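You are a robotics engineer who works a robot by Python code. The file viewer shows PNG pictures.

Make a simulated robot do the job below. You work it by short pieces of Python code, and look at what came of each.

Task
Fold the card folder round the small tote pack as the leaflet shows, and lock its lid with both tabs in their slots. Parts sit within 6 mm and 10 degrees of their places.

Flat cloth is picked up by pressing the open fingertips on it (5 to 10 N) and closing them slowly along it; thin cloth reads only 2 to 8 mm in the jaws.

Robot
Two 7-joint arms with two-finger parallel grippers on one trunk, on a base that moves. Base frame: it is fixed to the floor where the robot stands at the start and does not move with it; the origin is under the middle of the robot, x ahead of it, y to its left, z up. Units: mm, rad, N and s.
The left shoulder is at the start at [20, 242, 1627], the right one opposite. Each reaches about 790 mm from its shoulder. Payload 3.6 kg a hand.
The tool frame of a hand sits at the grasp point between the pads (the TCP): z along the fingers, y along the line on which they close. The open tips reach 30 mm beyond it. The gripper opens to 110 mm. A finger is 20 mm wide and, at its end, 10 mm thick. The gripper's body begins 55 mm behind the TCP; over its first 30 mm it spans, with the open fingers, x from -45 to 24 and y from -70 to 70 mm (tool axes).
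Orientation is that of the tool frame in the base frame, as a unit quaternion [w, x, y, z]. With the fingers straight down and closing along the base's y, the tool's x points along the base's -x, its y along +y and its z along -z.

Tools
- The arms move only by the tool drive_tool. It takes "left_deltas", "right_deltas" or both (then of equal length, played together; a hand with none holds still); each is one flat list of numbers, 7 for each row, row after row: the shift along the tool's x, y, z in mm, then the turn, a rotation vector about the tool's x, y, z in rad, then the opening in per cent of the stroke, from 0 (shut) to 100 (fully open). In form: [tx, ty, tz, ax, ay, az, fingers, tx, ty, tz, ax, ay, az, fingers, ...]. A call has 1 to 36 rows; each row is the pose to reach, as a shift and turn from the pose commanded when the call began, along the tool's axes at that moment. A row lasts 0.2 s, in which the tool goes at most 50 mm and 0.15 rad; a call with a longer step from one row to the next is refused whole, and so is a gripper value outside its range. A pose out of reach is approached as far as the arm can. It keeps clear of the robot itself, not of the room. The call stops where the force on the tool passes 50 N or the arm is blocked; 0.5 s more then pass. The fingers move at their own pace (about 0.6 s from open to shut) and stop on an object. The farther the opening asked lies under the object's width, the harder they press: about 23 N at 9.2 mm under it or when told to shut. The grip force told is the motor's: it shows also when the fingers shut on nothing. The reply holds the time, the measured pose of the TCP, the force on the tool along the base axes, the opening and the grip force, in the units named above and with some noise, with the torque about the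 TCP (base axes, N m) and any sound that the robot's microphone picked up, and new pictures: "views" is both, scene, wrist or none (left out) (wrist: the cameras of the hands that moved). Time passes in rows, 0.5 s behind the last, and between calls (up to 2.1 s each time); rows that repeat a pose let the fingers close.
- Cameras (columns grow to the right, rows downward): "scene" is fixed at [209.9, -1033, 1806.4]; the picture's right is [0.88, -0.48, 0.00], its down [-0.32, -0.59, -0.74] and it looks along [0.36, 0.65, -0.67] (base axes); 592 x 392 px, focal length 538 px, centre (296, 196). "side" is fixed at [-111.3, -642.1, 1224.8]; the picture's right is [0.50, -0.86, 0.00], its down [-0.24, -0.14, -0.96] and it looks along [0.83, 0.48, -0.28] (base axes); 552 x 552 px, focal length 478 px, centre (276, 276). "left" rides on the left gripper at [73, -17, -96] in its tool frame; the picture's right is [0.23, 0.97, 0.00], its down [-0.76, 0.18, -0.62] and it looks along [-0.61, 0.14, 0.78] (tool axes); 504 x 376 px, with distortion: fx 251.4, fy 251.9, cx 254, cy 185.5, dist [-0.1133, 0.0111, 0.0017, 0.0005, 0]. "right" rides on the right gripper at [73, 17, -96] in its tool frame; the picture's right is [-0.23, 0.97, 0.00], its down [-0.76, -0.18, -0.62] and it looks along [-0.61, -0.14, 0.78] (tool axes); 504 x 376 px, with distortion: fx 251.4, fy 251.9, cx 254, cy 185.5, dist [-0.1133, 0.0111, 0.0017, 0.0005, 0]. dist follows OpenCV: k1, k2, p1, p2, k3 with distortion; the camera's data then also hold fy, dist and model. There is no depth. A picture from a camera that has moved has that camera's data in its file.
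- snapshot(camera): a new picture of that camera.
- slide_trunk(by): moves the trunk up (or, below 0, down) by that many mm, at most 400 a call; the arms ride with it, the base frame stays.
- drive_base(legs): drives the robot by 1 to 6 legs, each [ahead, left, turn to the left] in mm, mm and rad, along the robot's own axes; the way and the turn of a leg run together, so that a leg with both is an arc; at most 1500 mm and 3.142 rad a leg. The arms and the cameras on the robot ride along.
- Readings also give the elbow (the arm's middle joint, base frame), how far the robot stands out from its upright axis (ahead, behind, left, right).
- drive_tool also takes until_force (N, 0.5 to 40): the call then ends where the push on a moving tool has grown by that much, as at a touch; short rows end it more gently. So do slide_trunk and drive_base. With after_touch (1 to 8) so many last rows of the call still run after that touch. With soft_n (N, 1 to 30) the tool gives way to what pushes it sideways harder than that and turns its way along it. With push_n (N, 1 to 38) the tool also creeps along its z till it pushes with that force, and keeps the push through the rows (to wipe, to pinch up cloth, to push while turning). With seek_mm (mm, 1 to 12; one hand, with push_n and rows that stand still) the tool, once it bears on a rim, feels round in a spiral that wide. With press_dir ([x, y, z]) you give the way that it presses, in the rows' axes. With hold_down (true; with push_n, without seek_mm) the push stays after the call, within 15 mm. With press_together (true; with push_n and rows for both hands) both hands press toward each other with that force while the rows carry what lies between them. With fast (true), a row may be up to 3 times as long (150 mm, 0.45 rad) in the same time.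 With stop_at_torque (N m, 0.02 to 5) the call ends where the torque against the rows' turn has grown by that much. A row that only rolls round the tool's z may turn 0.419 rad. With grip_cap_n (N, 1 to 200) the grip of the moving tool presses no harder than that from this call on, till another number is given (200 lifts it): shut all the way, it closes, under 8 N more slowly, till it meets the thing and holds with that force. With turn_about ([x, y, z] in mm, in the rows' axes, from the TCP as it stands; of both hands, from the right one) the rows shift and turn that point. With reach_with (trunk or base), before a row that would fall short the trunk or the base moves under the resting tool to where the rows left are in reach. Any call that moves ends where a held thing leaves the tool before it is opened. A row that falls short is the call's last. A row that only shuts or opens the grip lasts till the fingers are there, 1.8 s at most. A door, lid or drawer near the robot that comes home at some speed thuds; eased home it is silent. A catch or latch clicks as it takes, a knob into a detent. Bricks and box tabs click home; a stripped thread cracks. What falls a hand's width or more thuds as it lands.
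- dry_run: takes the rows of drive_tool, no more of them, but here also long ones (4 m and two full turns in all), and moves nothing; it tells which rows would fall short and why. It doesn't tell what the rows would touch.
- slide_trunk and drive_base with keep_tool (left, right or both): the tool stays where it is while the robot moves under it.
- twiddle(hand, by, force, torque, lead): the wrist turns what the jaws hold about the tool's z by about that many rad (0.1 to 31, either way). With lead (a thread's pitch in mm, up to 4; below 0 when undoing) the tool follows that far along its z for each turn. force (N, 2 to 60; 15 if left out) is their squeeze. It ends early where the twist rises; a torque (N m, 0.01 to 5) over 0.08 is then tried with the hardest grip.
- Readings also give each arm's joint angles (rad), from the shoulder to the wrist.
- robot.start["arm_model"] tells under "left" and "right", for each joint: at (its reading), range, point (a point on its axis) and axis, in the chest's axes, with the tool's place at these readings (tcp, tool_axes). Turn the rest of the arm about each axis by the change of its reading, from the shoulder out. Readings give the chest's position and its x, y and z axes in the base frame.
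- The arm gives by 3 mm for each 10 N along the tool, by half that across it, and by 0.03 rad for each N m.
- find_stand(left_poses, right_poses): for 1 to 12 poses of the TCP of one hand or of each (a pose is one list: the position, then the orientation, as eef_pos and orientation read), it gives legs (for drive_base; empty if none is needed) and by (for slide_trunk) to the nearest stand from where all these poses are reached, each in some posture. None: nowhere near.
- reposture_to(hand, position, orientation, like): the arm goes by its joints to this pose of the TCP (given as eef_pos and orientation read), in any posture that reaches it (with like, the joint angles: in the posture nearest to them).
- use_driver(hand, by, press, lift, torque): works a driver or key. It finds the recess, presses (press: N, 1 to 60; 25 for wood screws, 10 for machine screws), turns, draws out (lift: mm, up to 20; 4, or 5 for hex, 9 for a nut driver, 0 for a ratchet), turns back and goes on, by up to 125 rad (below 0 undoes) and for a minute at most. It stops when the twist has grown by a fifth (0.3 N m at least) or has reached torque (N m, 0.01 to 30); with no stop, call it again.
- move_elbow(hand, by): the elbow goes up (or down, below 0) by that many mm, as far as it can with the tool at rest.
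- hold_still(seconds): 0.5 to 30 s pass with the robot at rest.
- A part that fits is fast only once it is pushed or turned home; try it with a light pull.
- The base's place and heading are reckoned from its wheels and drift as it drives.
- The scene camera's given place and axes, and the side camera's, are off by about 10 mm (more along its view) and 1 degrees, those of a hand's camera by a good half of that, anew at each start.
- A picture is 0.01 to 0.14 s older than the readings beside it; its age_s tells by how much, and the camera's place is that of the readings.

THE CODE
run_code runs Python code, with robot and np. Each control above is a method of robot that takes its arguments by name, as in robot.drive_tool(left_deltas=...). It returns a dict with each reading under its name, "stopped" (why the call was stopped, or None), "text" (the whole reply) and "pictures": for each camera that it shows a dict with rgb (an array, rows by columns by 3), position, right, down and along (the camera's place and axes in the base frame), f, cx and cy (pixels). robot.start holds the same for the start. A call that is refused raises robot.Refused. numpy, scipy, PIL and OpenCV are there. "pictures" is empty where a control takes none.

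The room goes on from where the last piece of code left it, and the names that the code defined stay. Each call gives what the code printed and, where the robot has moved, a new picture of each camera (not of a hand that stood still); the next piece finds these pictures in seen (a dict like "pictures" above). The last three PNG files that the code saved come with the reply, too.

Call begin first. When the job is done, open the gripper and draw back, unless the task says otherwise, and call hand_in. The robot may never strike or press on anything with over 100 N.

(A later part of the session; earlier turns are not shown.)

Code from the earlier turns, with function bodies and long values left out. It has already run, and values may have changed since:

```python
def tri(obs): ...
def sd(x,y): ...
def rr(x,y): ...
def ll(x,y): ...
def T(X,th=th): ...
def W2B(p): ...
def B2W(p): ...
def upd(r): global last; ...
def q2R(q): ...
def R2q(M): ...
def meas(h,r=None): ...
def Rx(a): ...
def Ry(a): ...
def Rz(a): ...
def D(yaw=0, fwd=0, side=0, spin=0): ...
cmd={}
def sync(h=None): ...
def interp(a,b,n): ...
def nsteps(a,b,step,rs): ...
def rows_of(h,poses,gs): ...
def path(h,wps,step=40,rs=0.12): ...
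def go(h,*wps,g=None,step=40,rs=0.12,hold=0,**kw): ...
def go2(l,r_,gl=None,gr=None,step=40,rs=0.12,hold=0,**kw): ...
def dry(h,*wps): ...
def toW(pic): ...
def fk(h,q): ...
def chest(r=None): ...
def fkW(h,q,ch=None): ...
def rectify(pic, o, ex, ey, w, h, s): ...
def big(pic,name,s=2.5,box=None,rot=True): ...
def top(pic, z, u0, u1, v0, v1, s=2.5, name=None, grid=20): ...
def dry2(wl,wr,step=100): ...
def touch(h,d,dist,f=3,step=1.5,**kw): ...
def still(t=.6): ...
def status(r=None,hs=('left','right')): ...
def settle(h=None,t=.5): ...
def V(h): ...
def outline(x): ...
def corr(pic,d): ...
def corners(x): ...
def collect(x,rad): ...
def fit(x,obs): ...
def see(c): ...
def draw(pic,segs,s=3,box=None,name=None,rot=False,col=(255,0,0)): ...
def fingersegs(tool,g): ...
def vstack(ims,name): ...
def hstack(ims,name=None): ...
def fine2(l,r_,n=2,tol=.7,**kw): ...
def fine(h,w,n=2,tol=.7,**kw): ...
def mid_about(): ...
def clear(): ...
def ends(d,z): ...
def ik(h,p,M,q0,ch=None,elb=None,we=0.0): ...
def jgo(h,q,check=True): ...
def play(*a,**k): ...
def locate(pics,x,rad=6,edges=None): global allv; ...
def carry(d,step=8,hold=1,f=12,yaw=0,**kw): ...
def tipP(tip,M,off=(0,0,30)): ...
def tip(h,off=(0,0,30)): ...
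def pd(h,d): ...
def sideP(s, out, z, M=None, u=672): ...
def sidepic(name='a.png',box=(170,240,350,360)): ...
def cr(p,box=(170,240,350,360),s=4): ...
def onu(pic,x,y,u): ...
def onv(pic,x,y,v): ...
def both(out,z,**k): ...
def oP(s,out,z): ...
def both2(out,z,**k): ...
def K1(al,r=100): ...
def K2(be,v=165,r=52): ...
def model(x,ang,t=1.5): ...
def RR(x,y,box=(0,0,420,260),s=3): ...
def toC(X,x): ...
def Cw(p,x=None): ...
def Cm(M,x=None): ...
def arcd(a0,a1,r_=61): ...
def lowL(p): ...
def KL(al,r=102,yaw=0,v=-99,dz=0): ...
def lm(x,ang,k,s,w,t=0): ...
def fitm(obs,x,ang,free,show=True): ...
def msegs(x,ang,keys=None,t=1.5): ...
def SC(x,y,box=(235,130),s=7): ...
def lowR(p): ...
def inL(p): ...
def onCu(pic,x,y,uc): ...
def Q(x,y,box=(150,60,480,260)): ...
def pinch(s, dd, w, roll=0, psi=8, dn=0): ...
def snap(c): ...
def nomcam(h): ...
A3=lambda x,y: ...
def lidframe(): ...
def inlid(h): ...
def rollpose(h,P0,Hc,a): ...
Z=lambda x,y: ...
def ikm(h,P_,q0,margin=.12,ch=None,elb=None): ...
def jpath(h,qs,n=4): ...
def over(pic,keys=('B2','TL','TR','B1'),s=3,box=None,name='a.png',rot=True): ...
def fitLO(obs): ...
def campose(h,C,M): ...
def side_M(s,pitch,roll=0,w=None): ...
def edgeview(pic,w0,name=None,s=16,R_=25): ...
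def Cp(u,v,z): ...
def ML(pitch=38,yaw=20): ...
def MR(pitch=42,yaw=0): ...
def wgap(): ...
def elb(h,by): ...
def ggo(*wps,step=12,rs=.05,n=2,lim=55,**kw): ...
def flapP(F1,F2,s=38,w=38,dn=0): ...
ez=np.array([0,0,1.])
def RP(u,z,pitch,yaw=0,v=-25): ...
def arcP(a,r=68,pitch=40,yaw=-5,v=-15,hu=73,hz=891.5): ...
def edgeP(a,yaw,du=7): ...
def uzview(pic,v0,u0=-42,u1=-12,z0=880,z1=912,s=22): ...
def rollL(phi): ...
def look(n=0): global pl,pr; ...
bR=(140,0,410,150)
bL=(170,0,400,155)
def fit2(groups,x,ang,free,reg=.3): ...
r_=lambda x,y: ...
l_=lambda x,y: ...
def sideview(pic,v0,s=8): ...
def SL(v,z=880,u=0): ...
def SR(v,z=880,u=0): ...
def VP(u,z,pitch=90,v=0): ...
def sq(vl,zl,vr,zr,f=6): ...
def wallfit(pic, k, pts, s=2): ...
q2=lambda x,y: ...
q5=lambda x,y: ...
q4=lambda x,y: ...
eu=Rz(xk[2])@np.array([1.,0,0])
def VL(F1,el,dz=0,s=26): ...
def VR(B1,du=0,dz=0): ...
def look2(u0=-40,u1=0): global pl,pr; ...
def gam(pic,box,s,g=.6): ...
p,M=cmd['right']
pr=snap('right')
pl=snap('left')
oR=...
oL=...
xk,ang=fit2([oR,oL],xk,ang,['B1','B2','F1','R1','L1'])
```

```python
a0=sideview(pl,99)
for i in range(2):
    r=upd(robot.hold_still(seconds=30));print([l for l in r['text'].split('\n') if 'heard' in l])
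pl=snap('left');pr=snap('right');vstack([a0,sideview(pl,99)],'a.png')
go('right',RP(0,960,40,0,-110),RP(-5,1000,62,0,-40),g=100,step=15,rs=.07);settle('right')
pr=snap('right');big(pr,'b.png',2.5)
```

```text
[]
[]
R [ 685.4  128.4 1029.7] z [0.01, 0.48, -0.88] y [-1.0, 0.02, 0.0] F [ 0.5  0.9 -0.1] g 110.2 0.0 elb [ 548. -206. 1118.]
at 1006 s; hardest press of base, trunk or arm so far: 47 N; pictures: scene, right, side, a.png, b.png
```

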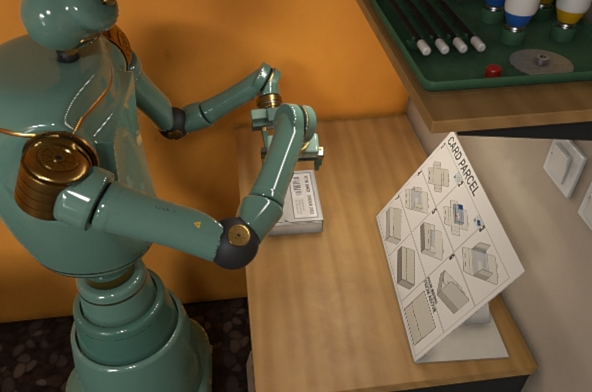

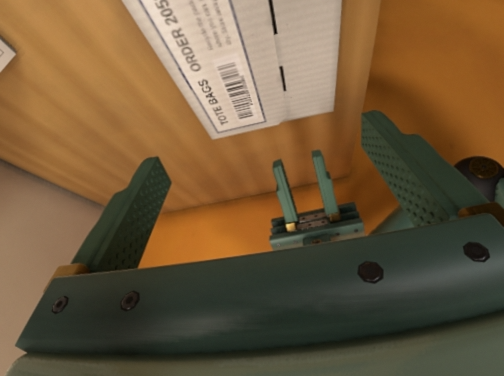

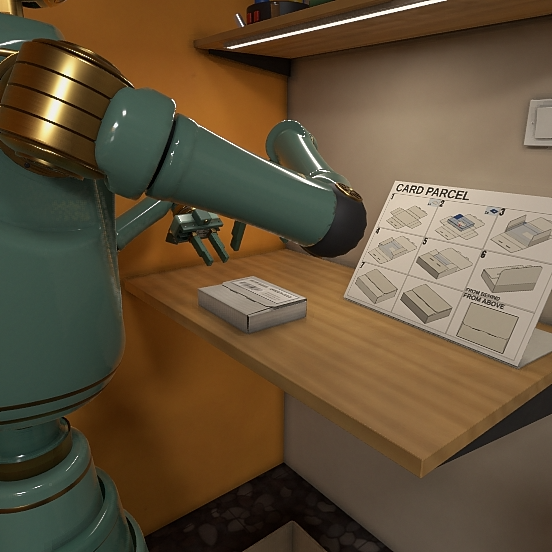

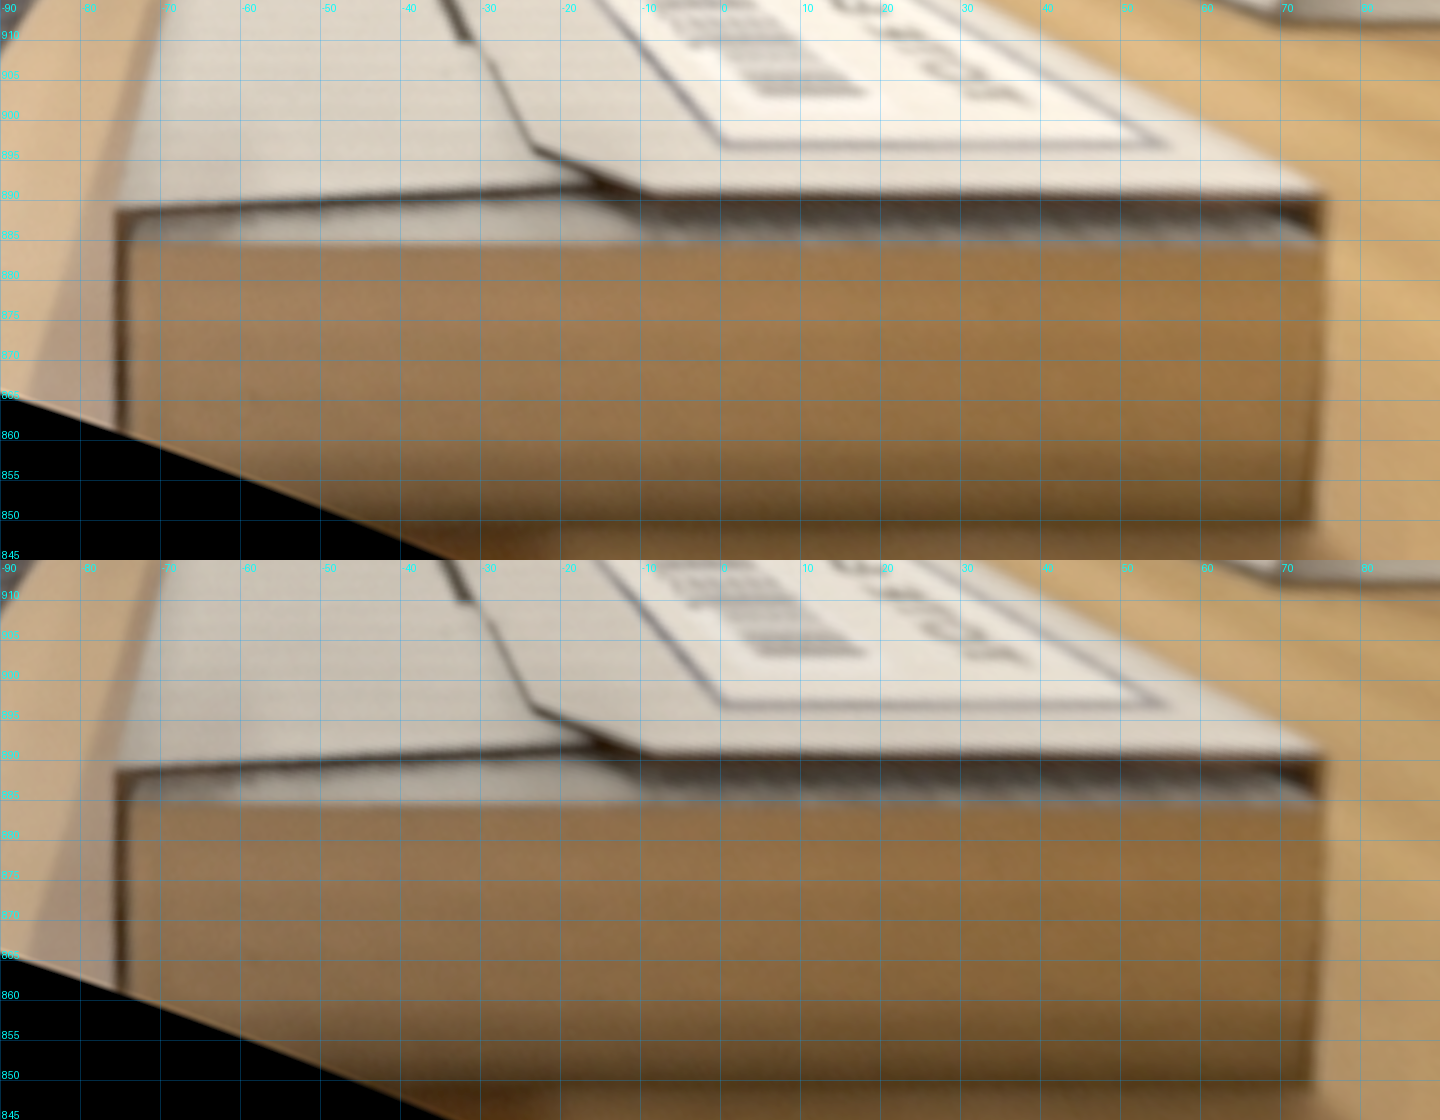

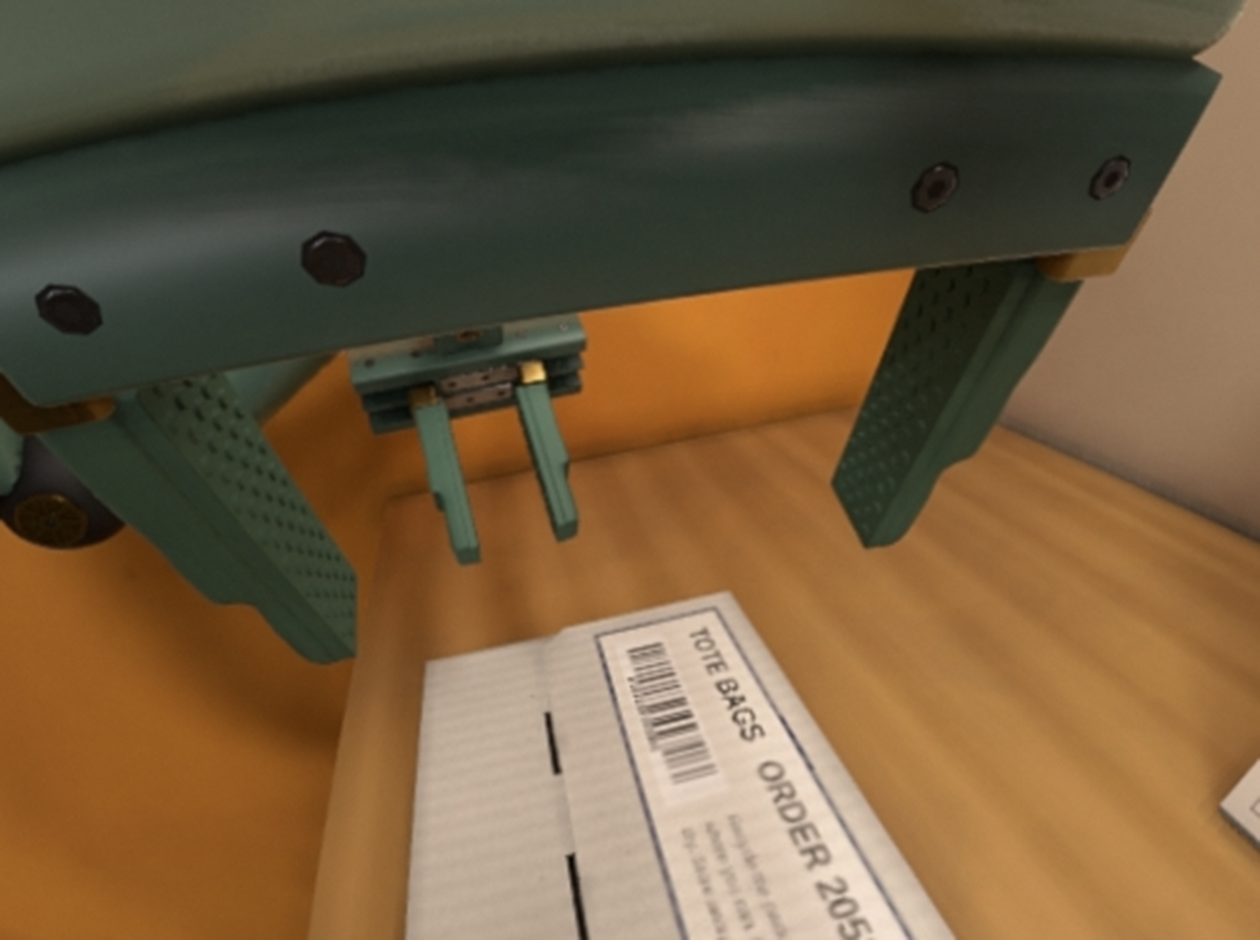

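```python
play(L=[cmd['left']]*5,gl=100)
r=upd(robot.drive_base(legs=[[-230,-30,0]]));print(r['stopped']);settle();status();clear()
print([l for l in r['text'].split('\n') if 'heard' in l or 'leant' in l or 'hardest' in l])
sidepic('a.png',(170,240,350,360));big(snap('scene'),'b.png',6,(220,140,380,270),rot=False)
```

```text
L [659.3 294.7 962.5] z [0.08, -0.77, -0.64] y [0.99, 0.11, -0.0] F [0.1 0.1 0.2] g 110.2 0.1 elb [382. 426. 965.]
None
L [421.1 265.1 963.1] z [0.08, -0.77, -0.64] y [0.99, 0.11, -0.0] F [-0.2  1.  -0.3] g 110.2 0.1 elb [142. 396. 965.]
R [ 446.5  100.2 1031.3] z [0.0, 0.47, -0.88] y [-1.0, 0.01, 0.0] F [-0.3 -1.4  0.2] g 110.2 0.1 elb [ 313. -234. 1119.]
left elbow rel [ 132.  338. -277.] dist 363 | right elbow rel [ 303. -292. -123.] dist 421 | base [-28.  57.] wall gap 98
['hardest press of base, trunk or arm so far: 47 N']
at 1010 s; hardest press of base, trunk or arm so far: 47 N; pictures: scene, right, left, side, a.png, b.png
```

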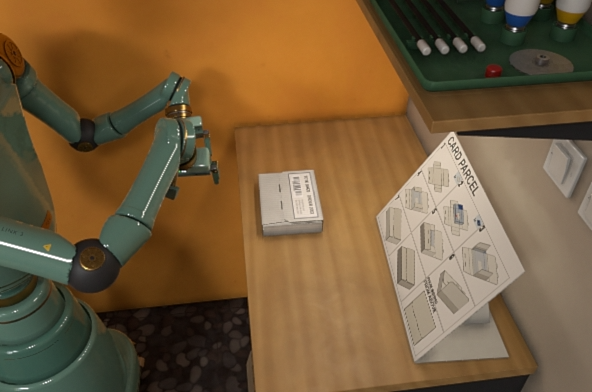

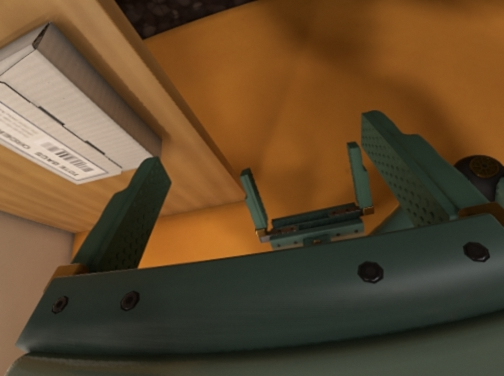

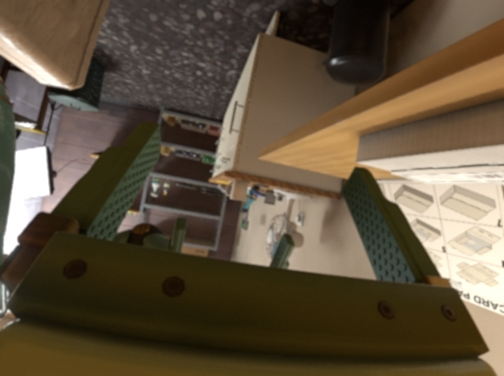

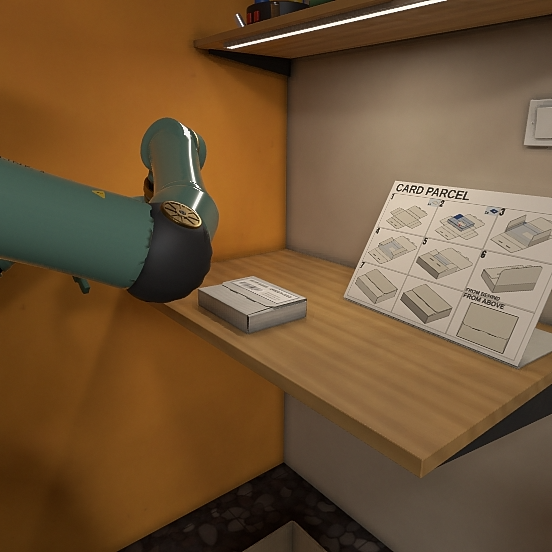

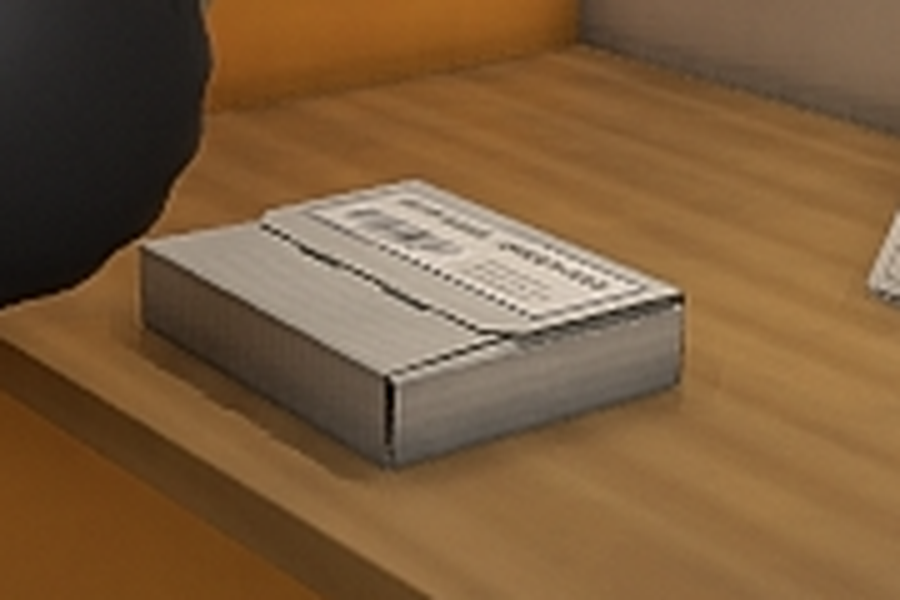

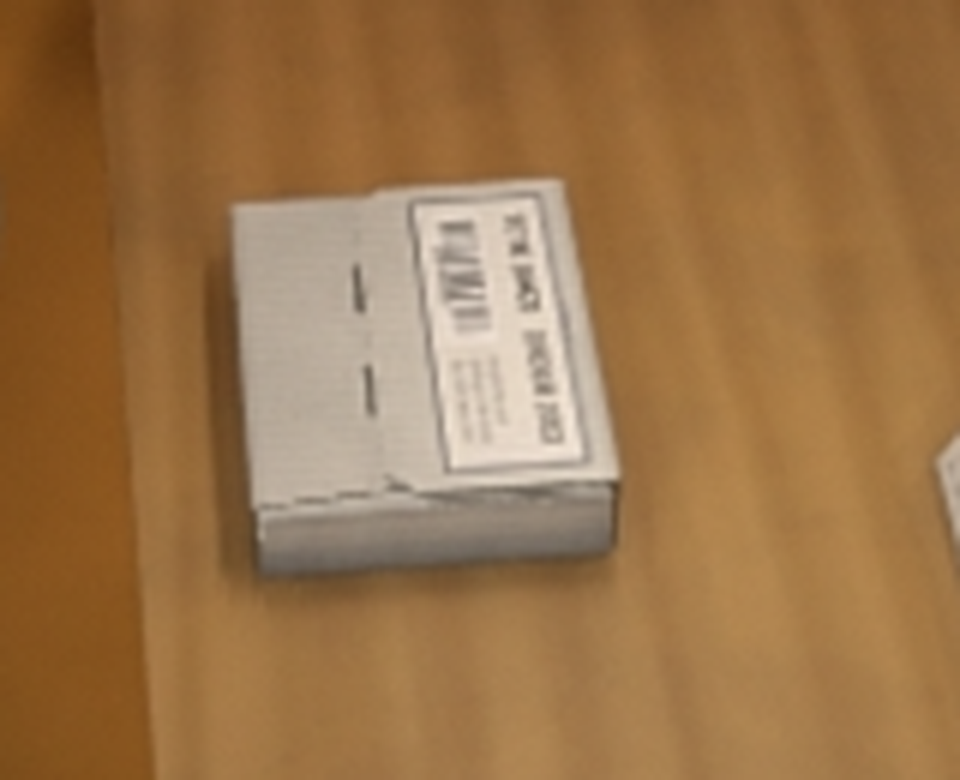

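Request:
hand_in()

```text
Handed in.
```

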